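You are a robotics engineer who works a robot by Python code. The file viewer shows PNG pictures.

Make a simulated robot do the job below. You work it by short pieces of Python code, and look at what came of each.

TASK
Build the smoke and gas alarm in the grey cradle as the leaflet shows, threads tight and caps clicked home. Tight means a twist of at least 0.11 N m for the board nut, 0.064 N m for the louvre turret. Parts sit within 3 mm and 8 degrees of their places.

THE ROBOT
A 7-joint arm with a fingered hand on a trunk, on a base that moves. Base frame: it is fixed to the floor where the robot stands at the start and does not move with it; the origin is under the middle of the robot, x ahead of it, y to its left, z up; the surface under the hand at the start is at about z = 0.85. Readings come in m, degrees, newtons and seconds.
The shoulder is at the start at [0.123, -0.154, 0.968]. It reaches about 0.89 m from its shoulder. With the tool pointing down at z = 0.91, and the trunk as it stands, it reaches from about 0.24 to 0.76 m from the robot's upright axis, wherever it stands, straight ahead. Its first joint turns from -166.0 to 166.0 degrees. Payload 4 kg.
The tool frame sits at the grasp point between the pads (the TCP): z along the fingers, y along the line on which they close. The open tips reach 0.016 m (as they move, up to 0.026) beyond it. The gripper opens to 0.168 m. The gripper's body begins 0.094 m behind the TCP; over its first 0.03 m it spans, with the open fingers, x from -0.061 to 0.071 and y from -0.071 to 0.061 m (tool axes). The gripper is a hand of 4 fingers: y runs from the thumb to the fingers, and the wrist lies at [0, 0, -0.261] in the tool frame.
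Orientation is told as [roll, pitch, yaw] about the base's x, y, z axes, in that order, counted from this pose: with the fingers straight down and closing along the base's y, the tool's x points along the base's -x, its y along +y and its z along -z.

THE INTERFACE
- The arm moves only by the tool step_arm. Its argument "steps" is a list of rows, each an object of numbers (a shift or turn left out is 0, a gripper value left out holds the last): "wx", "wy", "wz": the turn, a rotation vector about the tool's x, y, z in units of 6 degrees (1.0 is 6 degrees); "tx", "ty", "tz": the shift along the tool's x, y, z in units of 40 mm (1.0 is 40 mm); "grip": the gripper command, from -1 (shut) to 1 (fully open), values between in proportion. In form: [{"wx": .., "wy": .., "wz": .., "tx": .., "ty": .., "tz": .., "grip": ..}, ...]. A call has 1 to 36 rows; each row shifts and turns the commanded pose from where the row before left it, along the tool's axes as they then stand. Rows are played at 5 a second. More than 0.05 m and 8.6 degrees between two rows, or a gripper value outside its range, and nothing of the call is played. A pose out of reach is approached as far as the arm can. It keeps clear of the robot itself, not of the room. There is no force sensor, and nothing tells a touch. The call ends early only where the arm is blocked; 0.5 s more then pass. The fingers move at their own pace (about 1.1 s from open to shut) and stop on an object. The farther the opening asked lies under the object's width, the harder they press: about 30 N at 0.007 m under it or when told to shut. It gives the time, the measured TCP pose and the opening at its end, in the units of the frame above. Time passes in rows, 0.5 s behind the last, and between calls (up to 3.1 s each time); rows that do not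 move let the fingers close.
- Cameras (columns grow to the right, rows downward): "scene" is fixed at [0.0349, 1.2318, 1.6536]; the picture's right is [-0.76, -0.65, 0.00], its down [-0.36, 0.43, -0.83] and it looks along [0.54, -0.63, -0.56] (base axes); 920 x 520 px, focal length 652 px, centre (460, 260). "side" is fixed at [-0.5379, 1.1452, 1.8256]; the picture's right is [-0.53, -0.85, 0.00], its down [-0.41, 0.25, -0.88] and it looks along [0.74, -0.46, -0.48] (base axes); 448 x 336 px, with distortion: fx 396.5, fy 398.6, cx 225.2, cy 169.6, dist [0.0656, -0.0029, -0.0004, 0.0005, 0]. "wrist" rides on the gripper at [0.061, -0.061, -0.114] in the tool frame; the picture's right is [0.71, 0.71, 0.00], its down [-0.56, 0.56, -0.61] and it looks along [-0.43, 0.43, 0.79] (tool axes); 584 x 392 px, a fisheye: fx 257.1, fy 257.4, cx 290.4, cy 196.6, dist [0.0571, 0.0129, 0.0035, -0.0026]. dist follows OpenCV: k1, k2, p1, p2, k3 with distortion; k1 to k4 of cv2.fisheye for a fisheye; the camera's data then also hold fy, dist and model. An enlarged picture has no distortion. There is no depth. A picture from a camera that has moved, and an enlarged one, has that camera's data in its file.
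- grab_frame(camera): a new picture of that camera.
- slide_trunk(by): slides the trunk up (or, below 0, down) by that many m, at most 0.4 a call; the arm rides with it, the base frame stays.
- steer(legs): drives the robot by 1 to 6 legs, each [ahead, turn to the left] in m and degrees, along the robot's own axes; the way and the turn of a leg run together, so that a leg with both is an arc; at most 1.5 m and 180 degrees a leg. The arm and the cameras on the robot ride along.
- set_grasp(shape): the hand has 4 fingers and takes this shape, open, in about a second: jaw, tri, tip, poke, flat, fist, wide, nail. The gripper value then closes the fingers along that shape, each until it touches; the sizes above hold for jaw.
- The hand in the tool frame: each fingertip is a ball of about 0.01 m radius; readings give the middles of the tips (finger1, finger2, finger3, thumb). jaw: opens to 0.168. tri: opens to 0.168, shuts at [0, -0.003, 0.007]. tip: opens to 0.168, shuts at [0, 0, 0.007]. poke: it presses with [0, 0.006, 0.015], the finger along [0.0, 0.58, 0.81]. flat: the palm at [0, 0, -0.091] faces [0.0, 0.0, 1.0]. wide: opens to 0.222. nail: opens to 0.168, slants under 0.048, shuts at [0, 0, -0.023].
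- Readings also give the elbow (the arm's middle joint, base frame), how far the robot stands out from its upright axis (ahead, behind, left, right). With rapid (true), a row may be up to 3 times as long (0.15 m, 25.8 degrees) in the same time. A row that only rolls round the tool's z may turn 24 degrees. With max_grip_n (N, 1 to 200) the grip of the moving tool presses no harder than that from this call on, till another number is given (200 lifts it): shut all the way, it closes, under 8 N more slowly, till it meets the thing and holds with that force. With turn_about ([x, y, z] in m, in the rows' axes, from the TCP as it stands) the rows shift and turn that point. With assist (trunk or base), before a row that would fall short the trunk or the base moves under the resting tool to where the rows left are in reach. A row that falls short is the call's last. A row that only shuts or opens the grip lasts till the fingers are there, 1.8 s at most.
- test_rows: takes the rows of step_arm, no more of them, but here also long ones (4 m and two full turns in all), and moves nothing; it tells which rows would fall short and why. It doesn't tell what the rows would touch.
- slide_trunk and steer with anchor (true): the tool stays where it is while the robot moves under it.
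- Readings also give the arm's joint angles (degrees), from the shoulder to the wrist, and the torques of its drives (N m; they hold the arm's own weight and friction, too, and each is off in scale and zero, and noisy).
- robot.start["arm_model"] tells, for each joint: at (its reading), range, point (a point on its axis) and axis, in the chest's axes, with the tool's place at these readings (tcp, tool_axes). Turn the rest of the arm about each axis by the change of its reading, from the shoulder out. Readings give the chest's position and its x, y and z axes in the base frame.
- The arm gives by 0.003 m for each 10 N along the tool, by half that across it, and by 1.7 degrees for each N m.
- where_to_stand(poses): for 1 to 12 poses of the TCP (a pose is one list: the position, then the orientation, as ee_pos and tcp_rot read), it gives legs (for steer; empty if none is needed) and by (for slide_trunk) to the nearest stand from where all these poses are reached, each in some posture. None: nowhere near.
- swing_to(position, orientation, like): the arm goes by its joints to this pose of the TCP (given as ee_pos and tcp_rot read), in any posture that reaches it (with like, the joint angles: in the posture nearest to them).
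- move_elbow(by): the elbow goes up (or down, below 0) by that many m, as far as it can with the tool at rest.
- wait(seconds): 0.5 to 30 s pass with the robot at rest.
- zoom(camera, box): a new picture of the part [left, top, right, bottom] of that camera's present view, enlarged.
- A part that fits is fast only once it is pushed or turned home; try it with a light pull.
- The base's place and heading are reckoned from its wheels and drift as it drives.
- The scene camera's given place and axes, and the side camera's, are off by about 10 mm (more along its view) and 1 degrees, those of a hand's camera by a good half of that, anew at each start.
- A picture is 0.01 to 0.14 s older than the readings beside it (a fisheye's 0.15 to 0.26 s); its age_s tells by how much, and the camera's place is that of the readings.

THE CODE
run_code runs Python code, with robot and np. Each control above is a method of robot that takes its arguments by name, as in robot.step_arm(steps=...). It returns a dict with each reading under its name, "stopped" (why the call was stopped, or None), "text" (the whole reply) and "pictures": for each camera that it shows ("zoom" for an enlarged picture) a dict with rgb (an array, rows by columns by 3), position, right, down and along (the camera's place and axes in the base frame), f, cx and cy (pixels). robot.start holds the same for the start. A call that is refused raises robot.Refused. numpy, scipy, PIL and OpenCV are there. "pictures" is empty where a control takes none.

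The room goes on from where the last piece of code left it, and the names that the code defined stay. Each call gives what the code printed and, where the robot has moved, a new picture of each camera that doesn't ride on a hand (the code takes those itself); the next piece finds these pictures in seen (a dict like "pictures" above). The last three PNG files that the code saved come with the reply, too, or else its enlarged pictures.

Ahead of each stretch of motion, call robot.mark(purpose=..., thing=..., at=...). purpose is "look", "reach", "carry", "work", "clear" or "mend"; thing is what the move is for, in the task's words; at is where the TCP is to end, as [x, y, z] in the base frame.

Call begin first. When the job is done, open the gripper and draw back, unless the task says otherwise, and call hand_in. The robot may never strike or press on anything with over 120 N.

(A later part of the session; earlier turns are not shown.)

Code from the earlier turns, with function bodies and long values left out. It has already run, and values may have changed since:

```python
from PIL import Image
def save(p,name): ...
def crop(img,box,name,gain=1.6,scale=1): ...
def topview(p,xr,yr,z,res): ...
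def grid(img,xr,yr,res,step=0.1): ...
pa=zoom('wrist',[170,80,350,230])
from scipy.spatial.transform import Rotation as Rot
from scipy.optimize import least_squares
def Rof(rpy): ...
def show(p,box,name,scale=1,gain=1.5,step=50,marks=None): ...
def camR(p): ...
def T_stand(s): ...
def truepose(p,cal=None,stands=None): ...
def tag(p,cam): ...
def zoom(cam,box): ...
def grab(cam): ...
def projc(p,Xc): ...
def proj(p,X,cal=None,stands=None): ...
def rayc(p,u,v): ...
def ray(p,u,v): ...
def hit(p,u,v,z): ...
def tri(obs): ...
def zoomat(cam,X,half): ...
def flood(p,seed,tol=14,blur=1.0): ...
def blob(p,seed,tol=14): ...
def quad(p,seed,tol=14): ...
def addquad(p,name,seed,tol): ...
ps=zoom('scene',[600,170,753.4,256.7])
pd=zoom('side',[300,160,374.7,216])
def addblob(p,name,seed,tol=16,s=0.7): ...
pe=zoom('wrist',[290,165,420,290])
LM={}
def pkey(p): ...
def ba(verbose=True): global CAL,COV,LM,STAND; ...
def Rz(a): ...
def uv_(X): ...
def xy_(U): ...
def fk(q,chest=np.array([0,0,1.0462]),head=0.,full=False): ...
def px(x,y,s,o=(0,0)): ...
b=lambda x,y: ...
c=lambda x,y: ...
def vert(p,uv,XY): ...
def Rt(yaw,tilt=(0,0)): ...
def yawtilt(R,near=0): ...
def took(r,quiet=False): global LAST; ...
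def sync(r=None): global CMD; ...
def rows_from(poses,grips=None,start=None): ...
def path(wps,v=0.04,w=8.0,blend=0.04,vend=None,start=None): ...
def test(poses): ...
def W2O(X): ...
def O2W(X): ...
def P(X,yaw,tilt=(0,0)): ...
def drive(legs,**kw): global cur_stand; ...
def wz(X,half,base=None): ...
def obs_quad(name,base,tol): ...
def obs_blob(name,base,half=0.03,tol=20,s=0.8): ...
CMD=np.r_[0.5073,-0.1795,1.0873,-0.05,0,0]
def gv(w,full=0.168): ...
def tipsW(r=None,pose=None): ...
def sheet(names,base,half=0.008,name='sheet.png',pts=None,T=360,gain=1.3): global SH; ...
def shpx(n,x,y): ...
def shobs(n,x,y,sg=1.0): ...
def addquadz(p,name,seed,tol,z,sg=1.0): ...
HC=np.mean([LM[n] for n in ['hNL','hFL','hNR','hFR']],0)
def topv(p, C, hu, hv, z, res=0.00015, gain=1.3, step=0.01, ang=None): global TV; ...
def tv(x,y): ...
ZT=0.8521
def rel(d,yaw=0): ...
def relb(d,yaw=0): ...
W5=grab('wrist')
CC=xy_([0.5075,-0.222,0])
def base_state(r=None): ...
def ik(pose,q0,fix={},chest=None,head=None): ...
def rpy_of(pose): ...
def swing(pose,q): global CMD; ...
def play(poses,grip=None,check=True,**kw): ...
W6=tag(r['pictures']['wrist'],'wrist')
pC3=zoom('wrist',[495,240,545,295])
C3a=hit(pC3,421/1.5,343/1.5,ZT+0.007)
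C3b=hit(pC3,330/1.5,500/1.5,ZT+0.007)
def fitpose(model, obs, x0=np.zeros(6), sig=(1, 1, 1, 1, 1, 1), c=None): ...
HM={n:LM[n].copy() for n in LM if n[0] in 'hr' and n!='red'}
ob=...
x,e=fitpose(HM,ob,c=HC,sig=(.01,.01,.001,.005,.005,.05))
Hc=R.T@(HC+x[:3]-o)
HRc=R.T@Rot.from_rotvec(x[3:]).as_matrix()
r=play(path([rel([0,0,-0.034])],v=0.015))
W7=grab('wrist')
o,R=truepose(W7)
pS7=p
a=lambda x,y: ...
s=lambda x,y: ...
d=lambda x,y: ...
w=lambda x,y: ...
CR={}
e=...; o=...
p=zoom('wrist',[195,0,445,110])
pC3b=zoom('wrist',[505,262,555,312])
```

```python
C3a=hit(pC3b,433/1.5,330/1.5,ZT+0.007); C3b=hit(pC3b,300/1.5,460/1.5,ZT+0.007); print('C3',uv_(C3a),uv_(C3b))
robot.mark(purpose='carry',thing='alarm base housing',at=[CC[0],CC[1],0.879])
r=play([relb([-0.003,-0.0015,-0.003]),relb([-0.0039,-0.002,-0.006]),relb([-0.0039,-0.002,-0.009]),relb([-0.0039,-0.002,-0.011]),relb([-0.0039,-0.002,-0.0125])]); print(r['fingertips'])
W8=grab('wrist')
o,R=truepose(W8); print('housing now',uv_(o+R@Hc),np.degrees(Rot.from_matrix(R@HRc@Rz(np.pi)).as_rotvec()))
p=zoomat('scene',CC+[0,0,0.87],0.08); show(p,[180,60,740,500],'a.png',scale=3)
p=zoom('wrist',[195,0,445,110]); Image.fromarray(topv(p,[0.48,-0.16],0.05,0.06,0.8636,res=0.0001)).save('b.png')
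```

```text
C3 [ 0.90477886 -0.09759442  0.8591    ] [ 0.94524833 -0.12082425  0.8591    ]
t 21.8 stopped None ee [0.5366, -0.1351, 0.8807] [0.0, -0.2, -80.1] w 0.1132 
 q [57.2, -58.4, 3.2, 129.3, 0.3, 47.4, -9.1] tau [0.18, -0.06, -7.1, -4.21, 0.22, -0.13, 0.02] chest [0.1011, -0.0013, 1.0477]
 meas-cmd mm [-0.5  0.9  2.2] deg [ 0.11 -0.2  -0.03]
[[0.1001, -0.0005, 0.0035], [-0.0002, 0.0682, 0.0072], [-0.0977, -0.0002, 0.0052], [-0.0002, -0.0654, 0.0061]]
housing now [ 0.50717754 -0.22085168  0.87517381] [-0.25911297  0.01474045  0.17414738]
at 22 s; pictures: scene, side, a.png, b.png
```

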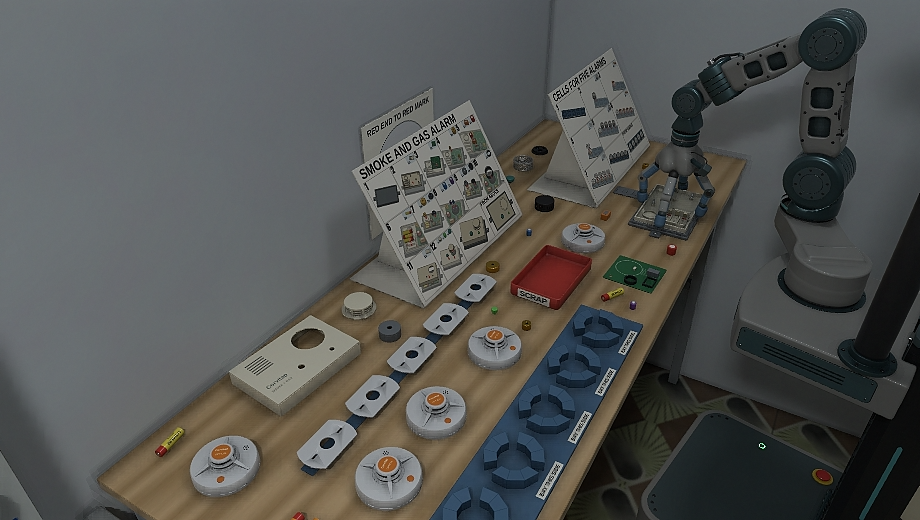

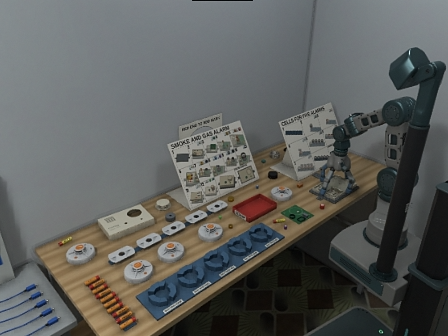

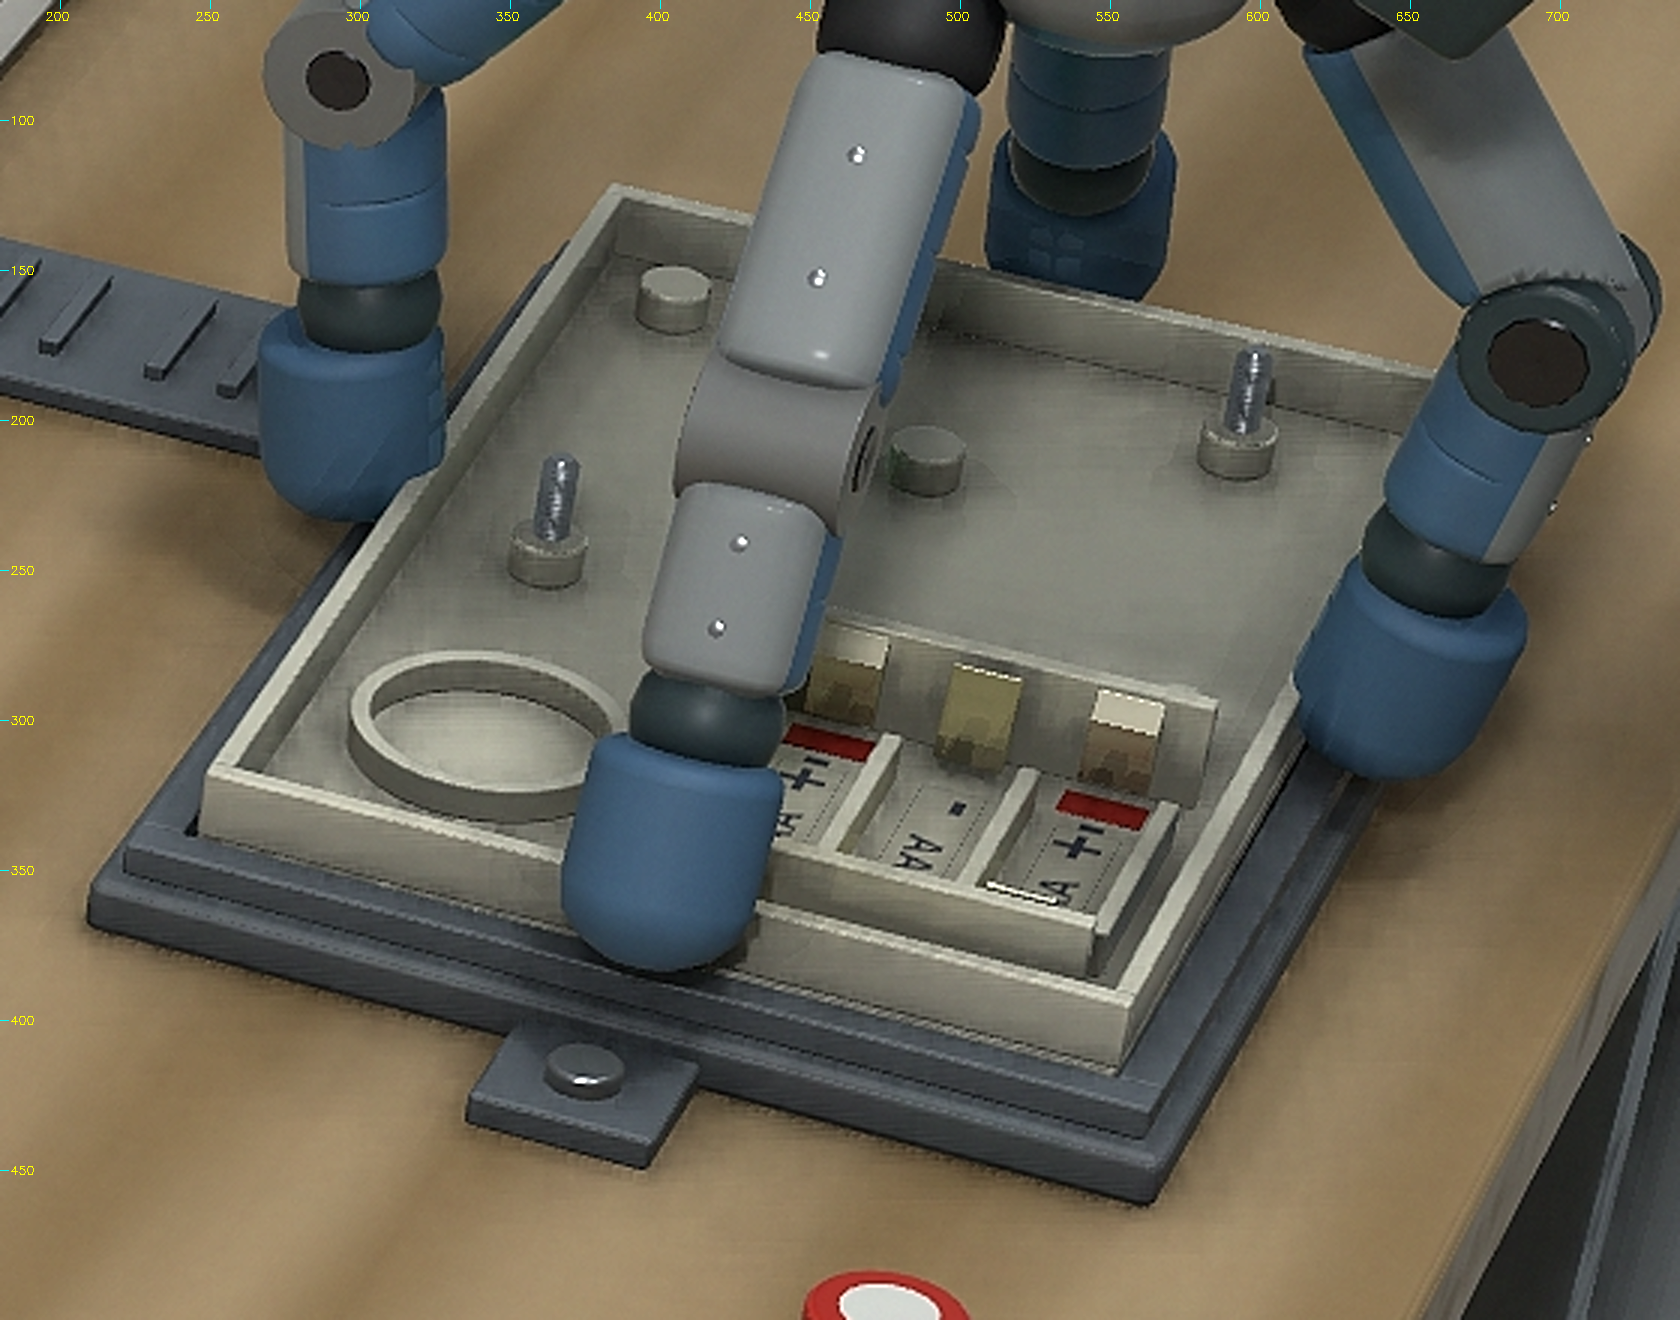

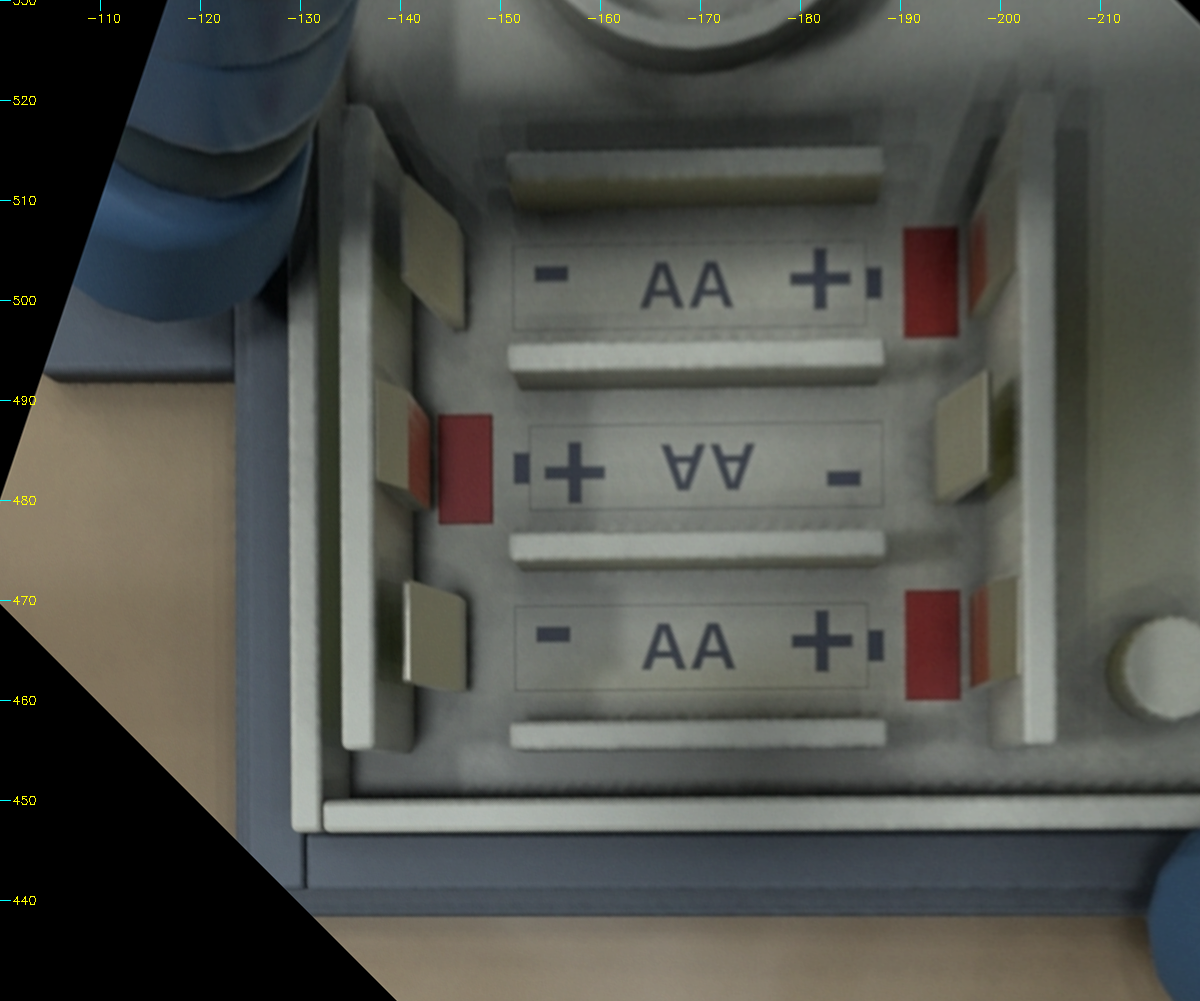

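```python
BC=xy_([0.497,0.057,0.854])
pB1=zoomat('scene',BC,0.05); pB2=zoomat('side',BC,0.05)
show(pB1,[230,120,690,400],'a.png',scale=4,step=20); show(pB2,[110,90,340,250],'b.png',scale=6,step=20)
im1=topv(pB1,uv_(BC),0.062,0.062,ZT+0.0018,res=0.00015,gain=1.6); im2=topv(pe,uv_(BC),0.062,0.062,ZT+0.0018,res=0.00015)
Image.fromarray(np.hstack([im1,im2])).save('c.png')
```

```text
at 22 s; pictures: a.png, b.png, c.png
```

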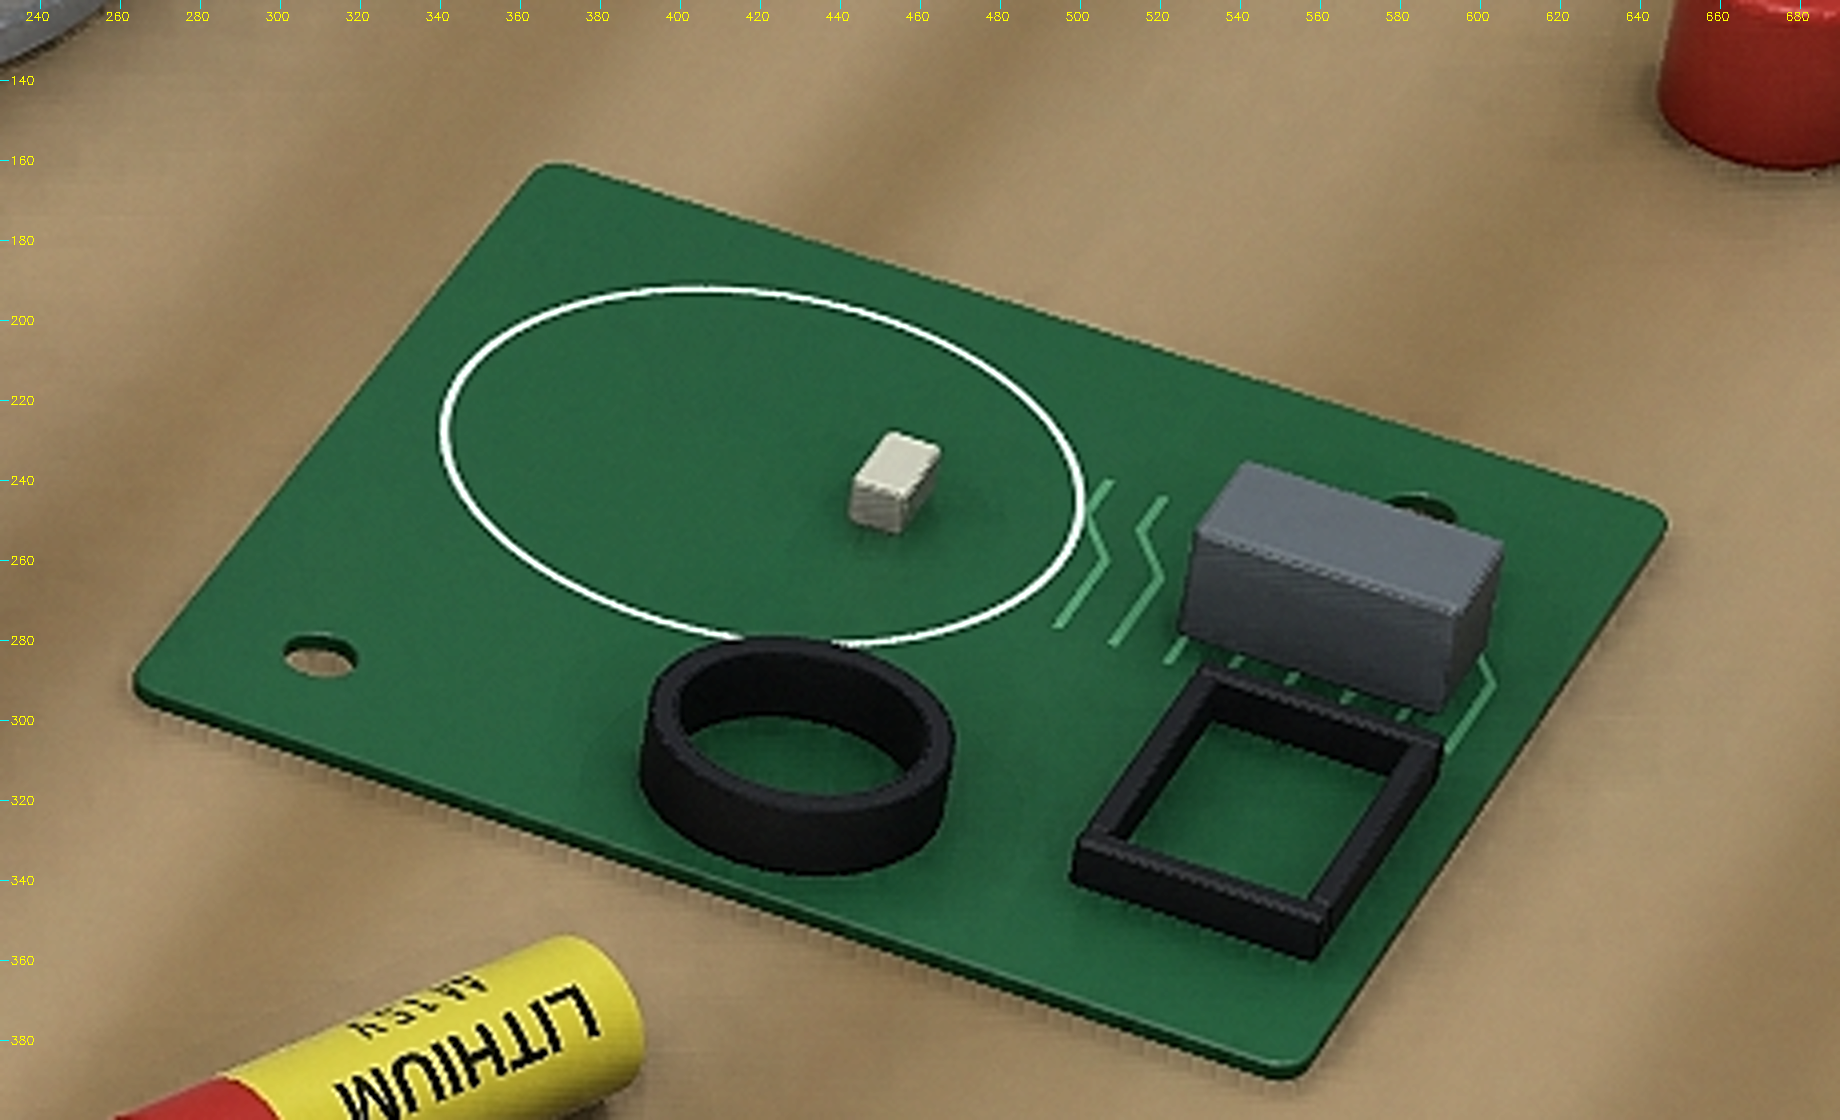

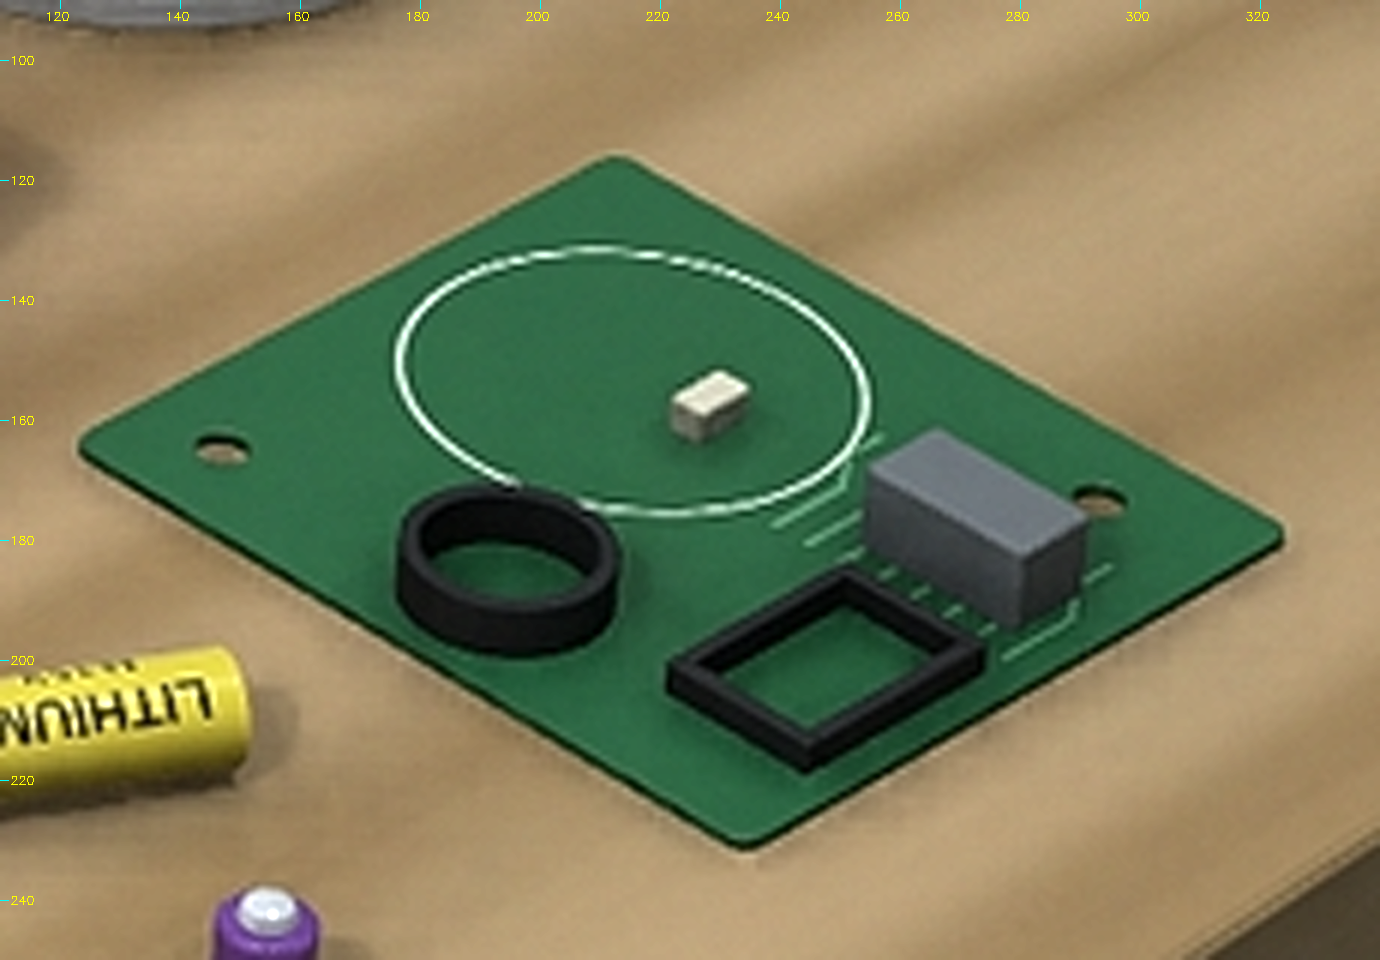

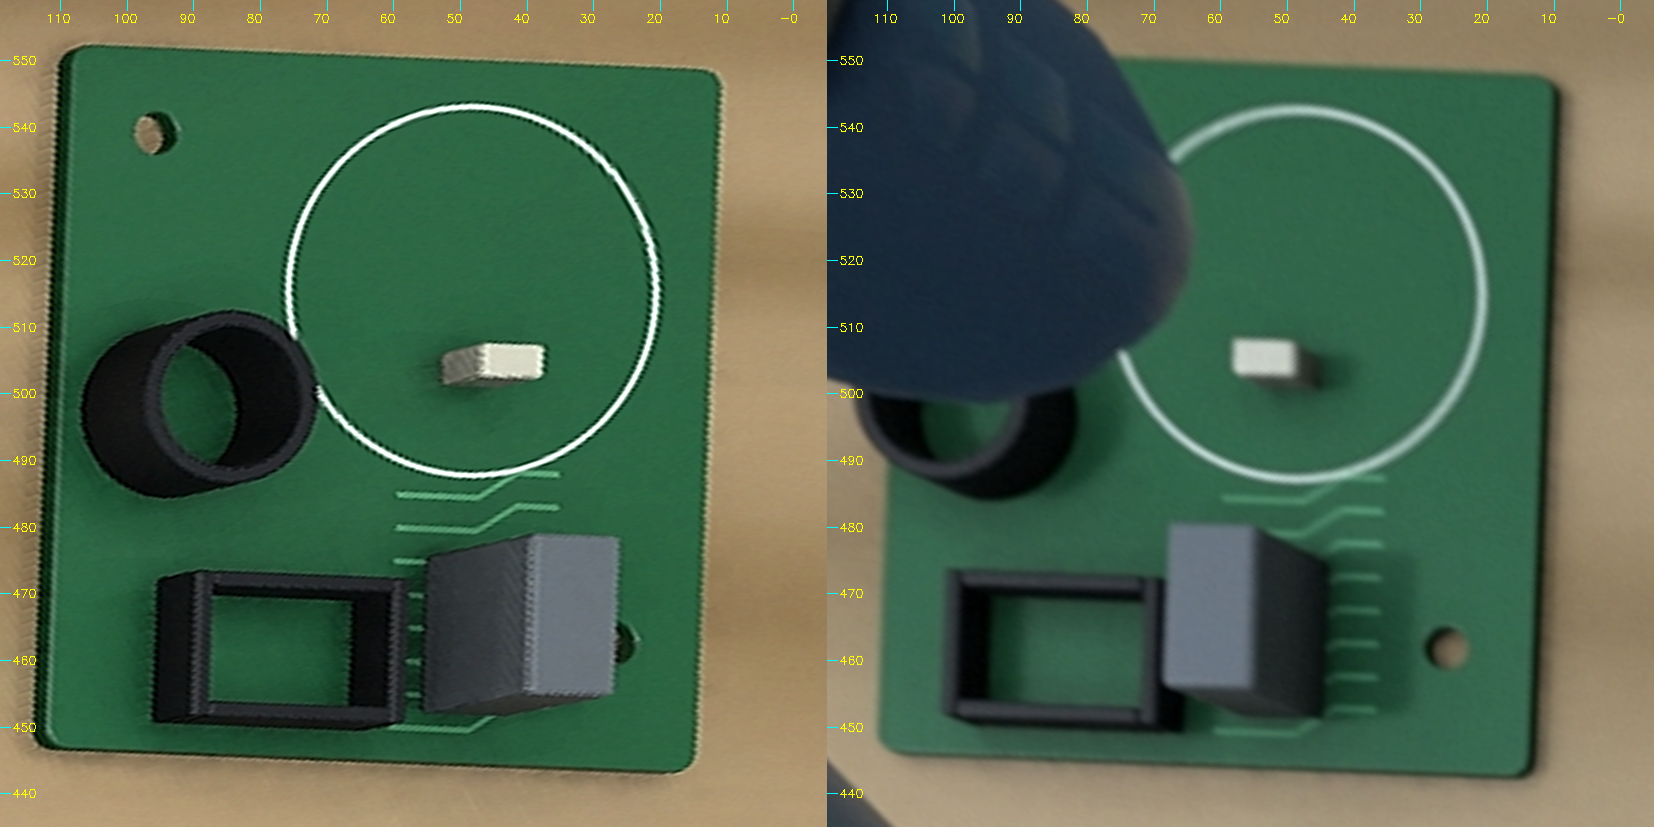

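```python
robot.mark(purpose='clear',thing='alarm base housing',at=[CC[0],CC[1],0.93])
r=play([rel([0,0,0.001])],grip=[gv(0.107)],quiet=True); print(r['time_s'],r['grip_width'],r['fingertips'])
r=play([rel([0,0,0.0005]),rel([0,0,0.001]),rel([0,0,0.002])],grip=[gv(0.121),gv(0.13),gv(0.135)]); print(r['fingertips'])
p=zoomat('scene',CC+[0,0,0.87],0.08); show(p,[180,60,740,500],'a.png',scale=3)
```

```text
22.1 0.1131 [[0.1001, -0.0005, 0.0035], [-0.0002, 0.0682, 0.0072], [-0.0977, -0.0002, 0.0052], [-0.0002, -0.0654, 0.0061]]
t 23.8 stopped None ee [0.5376, -0.1354, 0.8806] [0.1, -0.2, -80.2] w 0.1338 
 q [57.3, -58.4, 3.0, 129.3, 0.3, 47.6, -9.1] tau [0.15, -0.08, -7.15, -5.14, -0.02, 0.04, 0.01] chest [0.1012, -0.0014, 1.0476]
 meas-cmd mm [ 0.5  0.6 -0.9] deg [ 0.01 -0.18 -0.13]
[[0.123, -0.0004, -0.0118], [-0.0001, 0.0761, 0.0071], [-0.1227, -0.0002, -0.0122], [-0.0004, -0.0769, 0.0076]]
at 24 s; pictures: scene, side, a.png
```

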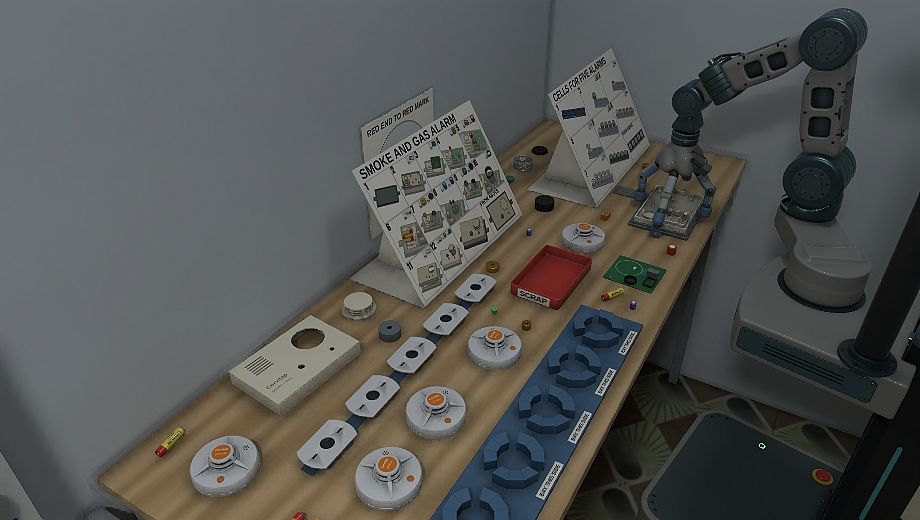

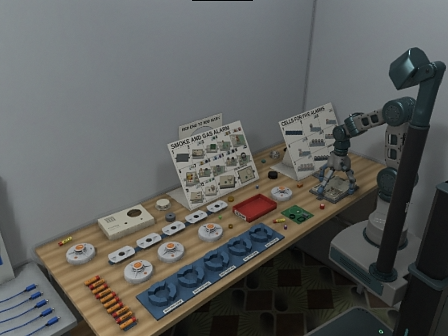

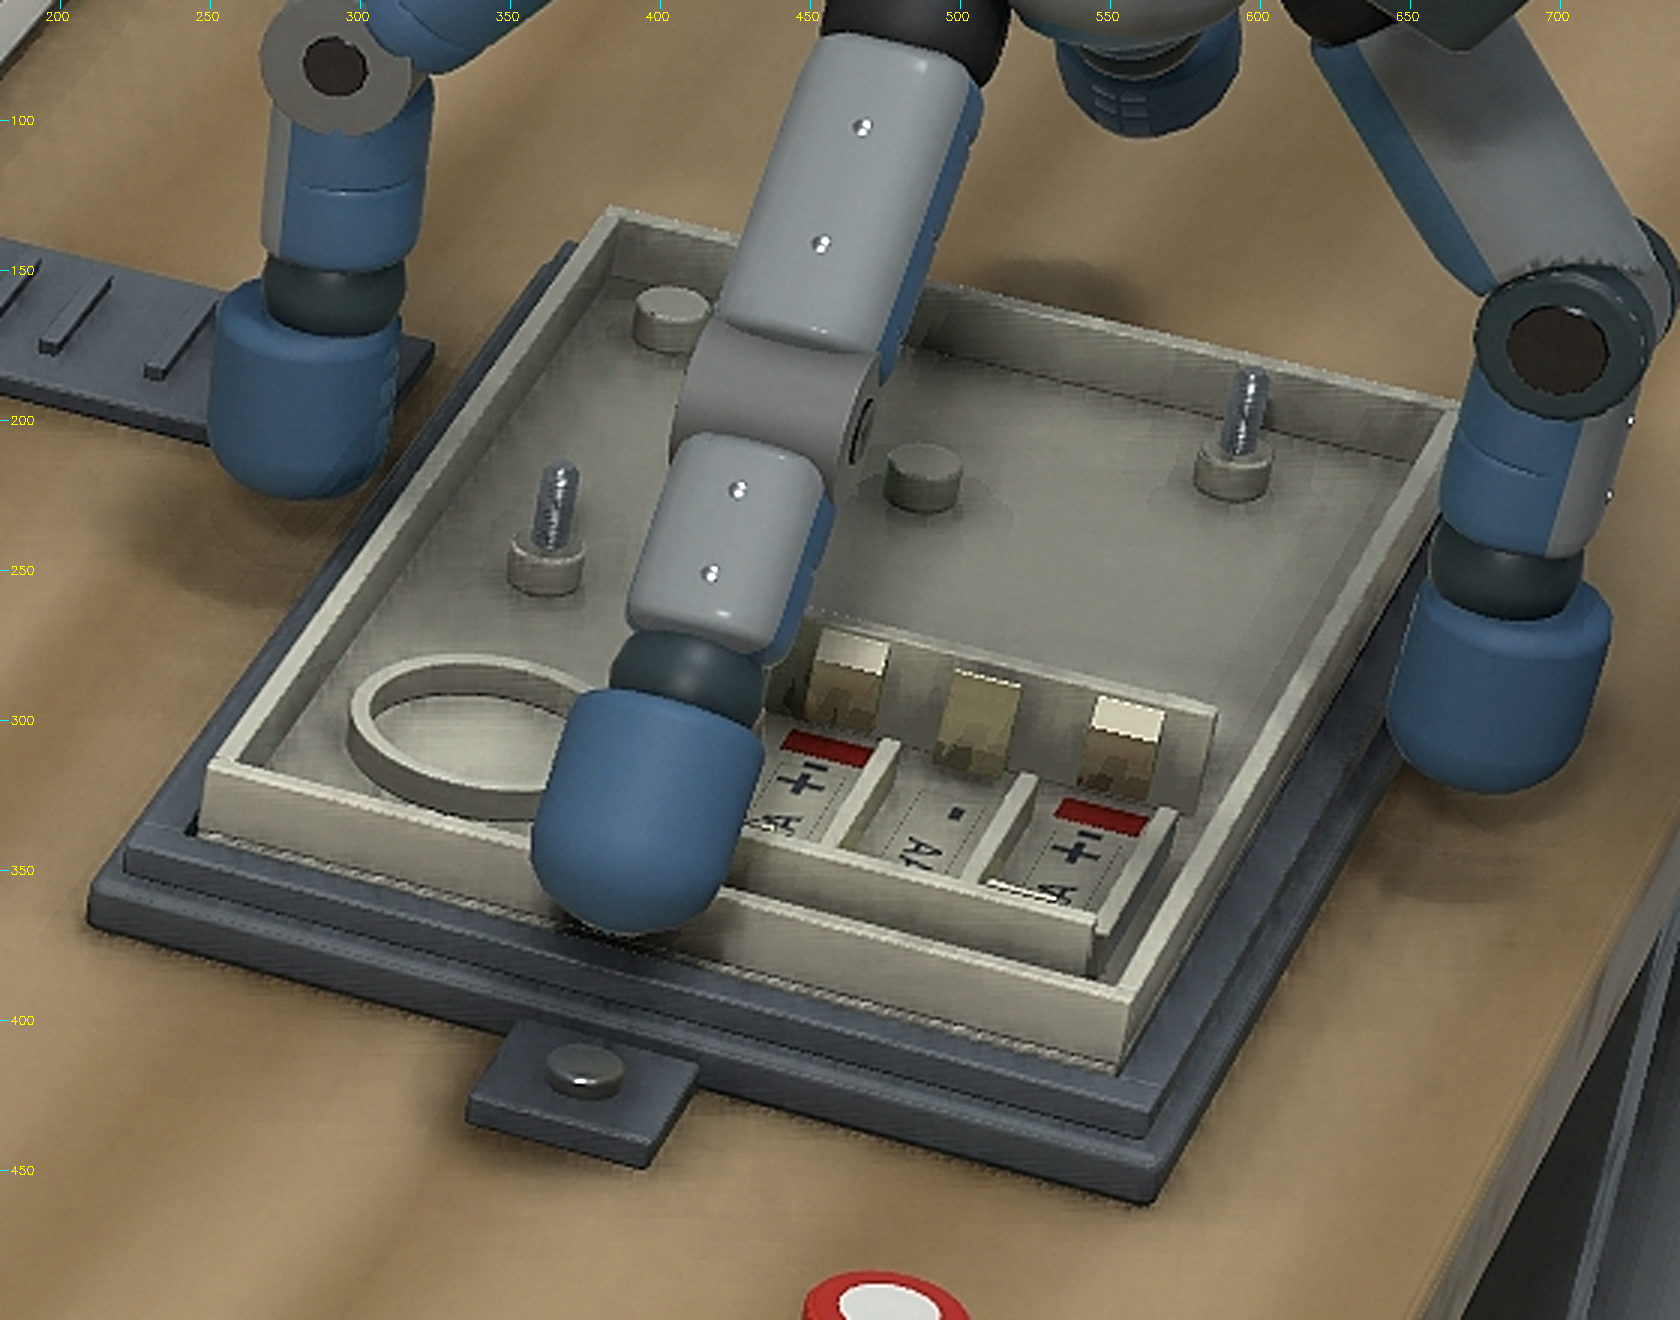

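```python
pS9=p
W9=grab('wrist')
def hmodel(cu,cv_,z,yaw=0.25):
    # housing model placed in cradle
    R=Rz(np.radians(180+yaw-0.13)); C=xy_([cu,cv_,z]); return {n:R@(X-HC)+C for n,X in HM.items()}
HM2=hmodel(0.5072,-0.2215,0.8726)
sheet(['hNL','hFR','r2NL','r2FL','r3NR','r3FR','r1NR','r1FR'],W9,pts=HM2)
for n,u in dict(hNR=(207,763),hFR=(1134,993),hNL=(610,207)).items(): print(n,proj(pS9,HM2[n]),a(*u),vert(pS9,a(*u),HM2[n]))
p=zoomat('side',CC+[0,0,0.87],0.08); show(p,[60,60,400,280],'b.png',scale=4,marks=proj(p,np.array([HM2[n] for n in ['hNL','hFR','hNR','hFL']])))
```

```text
hNR [248.02752842 319.14805319] [248.66666667 314.        ] 0.8749012585294988
hFR [555.04198859 398.49110337] [557.66666667 390.66666667] 0.8761332962264524
hNL [382.71259893 131.99290792] [383.         128.66666667] 0.8741352115485196
at 24 s; pictures: sheet.png, b.png
```

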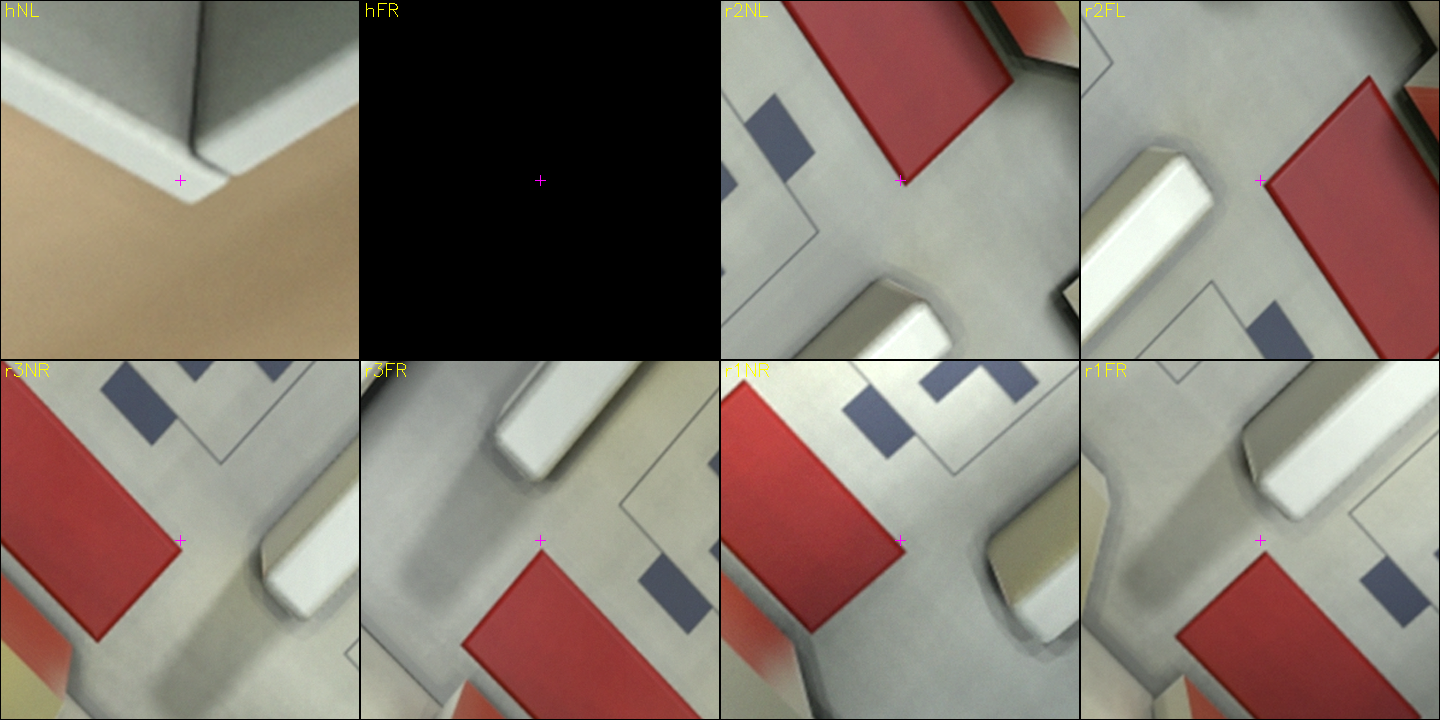

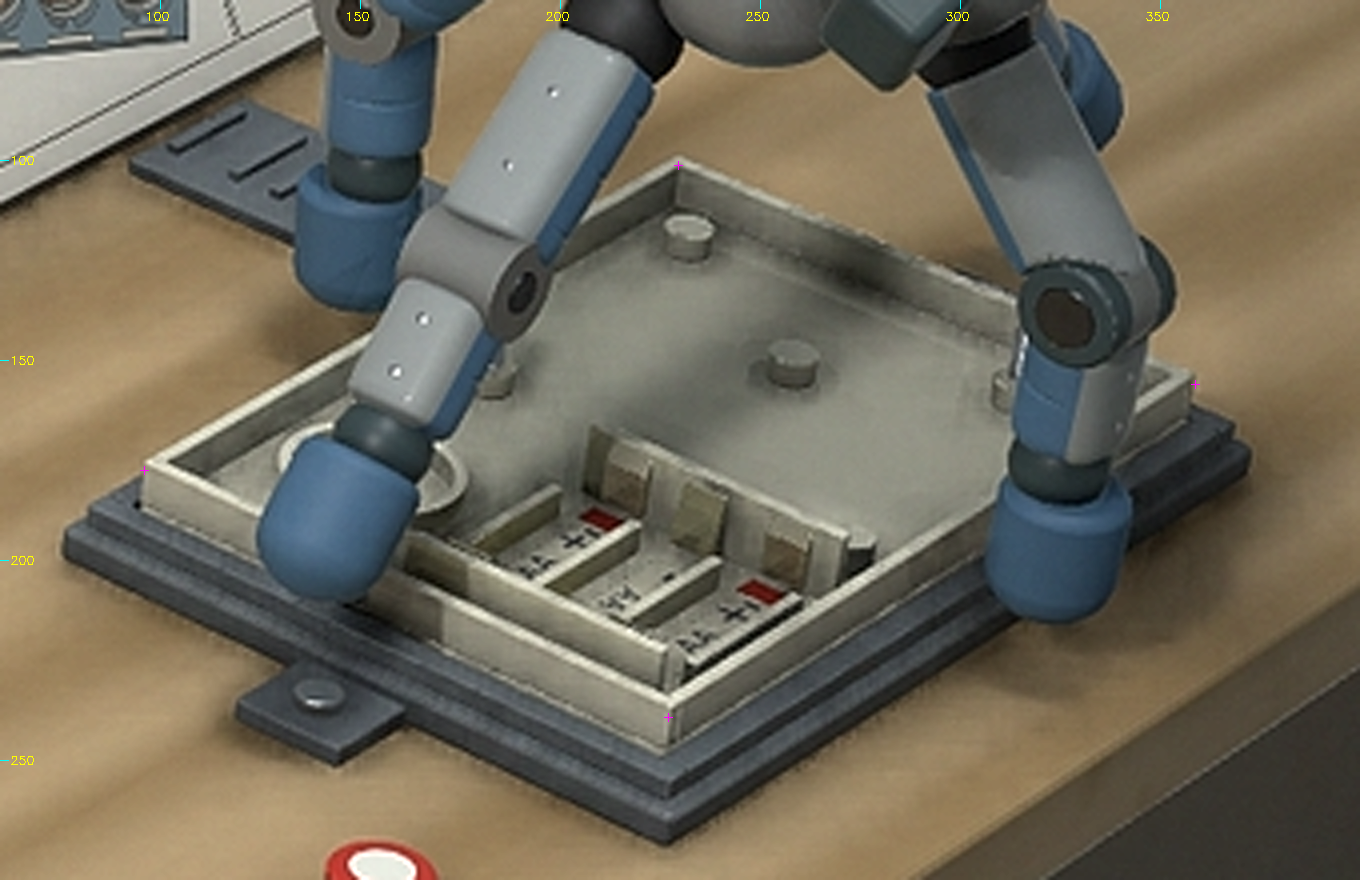

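```python
pp=path([rel([0,0,0.03]),P(xy_([0.52,-0.165,0.935]),-80.2)],v=0.03,blend=0.02)
g=[gv(0.135)]*2+[gv(0.034)]*(len(pp)-2)
r=play(pp,grip=g); print(len(pp),r['fingertips'])
pS10=zoomat('scene',CC+[0,0,0.87],0.08); show(pS10,[180,90,740,480],'a.png',scale=3)
pD10=zoomat('side',CC+[0,0,0.87],0.08); show(pD10,[60,80,400,280],'b.png',scale=5)
W10=grab('wrist'); show(W10,[0,0,584,392],'w.png',scale=2,gain=1.1)
```

```text
t 25.3 stopped None ee [0.5402, -0.0748, 0.9346] [-0.2, 0.0, -80.1] w 0.0615 
 q [49.8, -60.8, -4.8, 125.7, 0.0, 59.2, 1.0] tau [0.53, 0.06, -6.65, -5.66, -0.14, 0.09, 0.05] chest [0.1013, -0.0014, 1.0476]
 meas-cmd mm [-1.   0.3 -0.4] deg [ 0.11 -0.03  0.2 ]
5 [[0.1241, 0.0003, -0.0134], [-0.0003, 0.0415, 0.007], [-0.1238, 0.0002, -0.0121], [0.0001, -0.0388, 0.0068]]
at 26 s; pictures: scene, side, a.png, b.png, w.png
```

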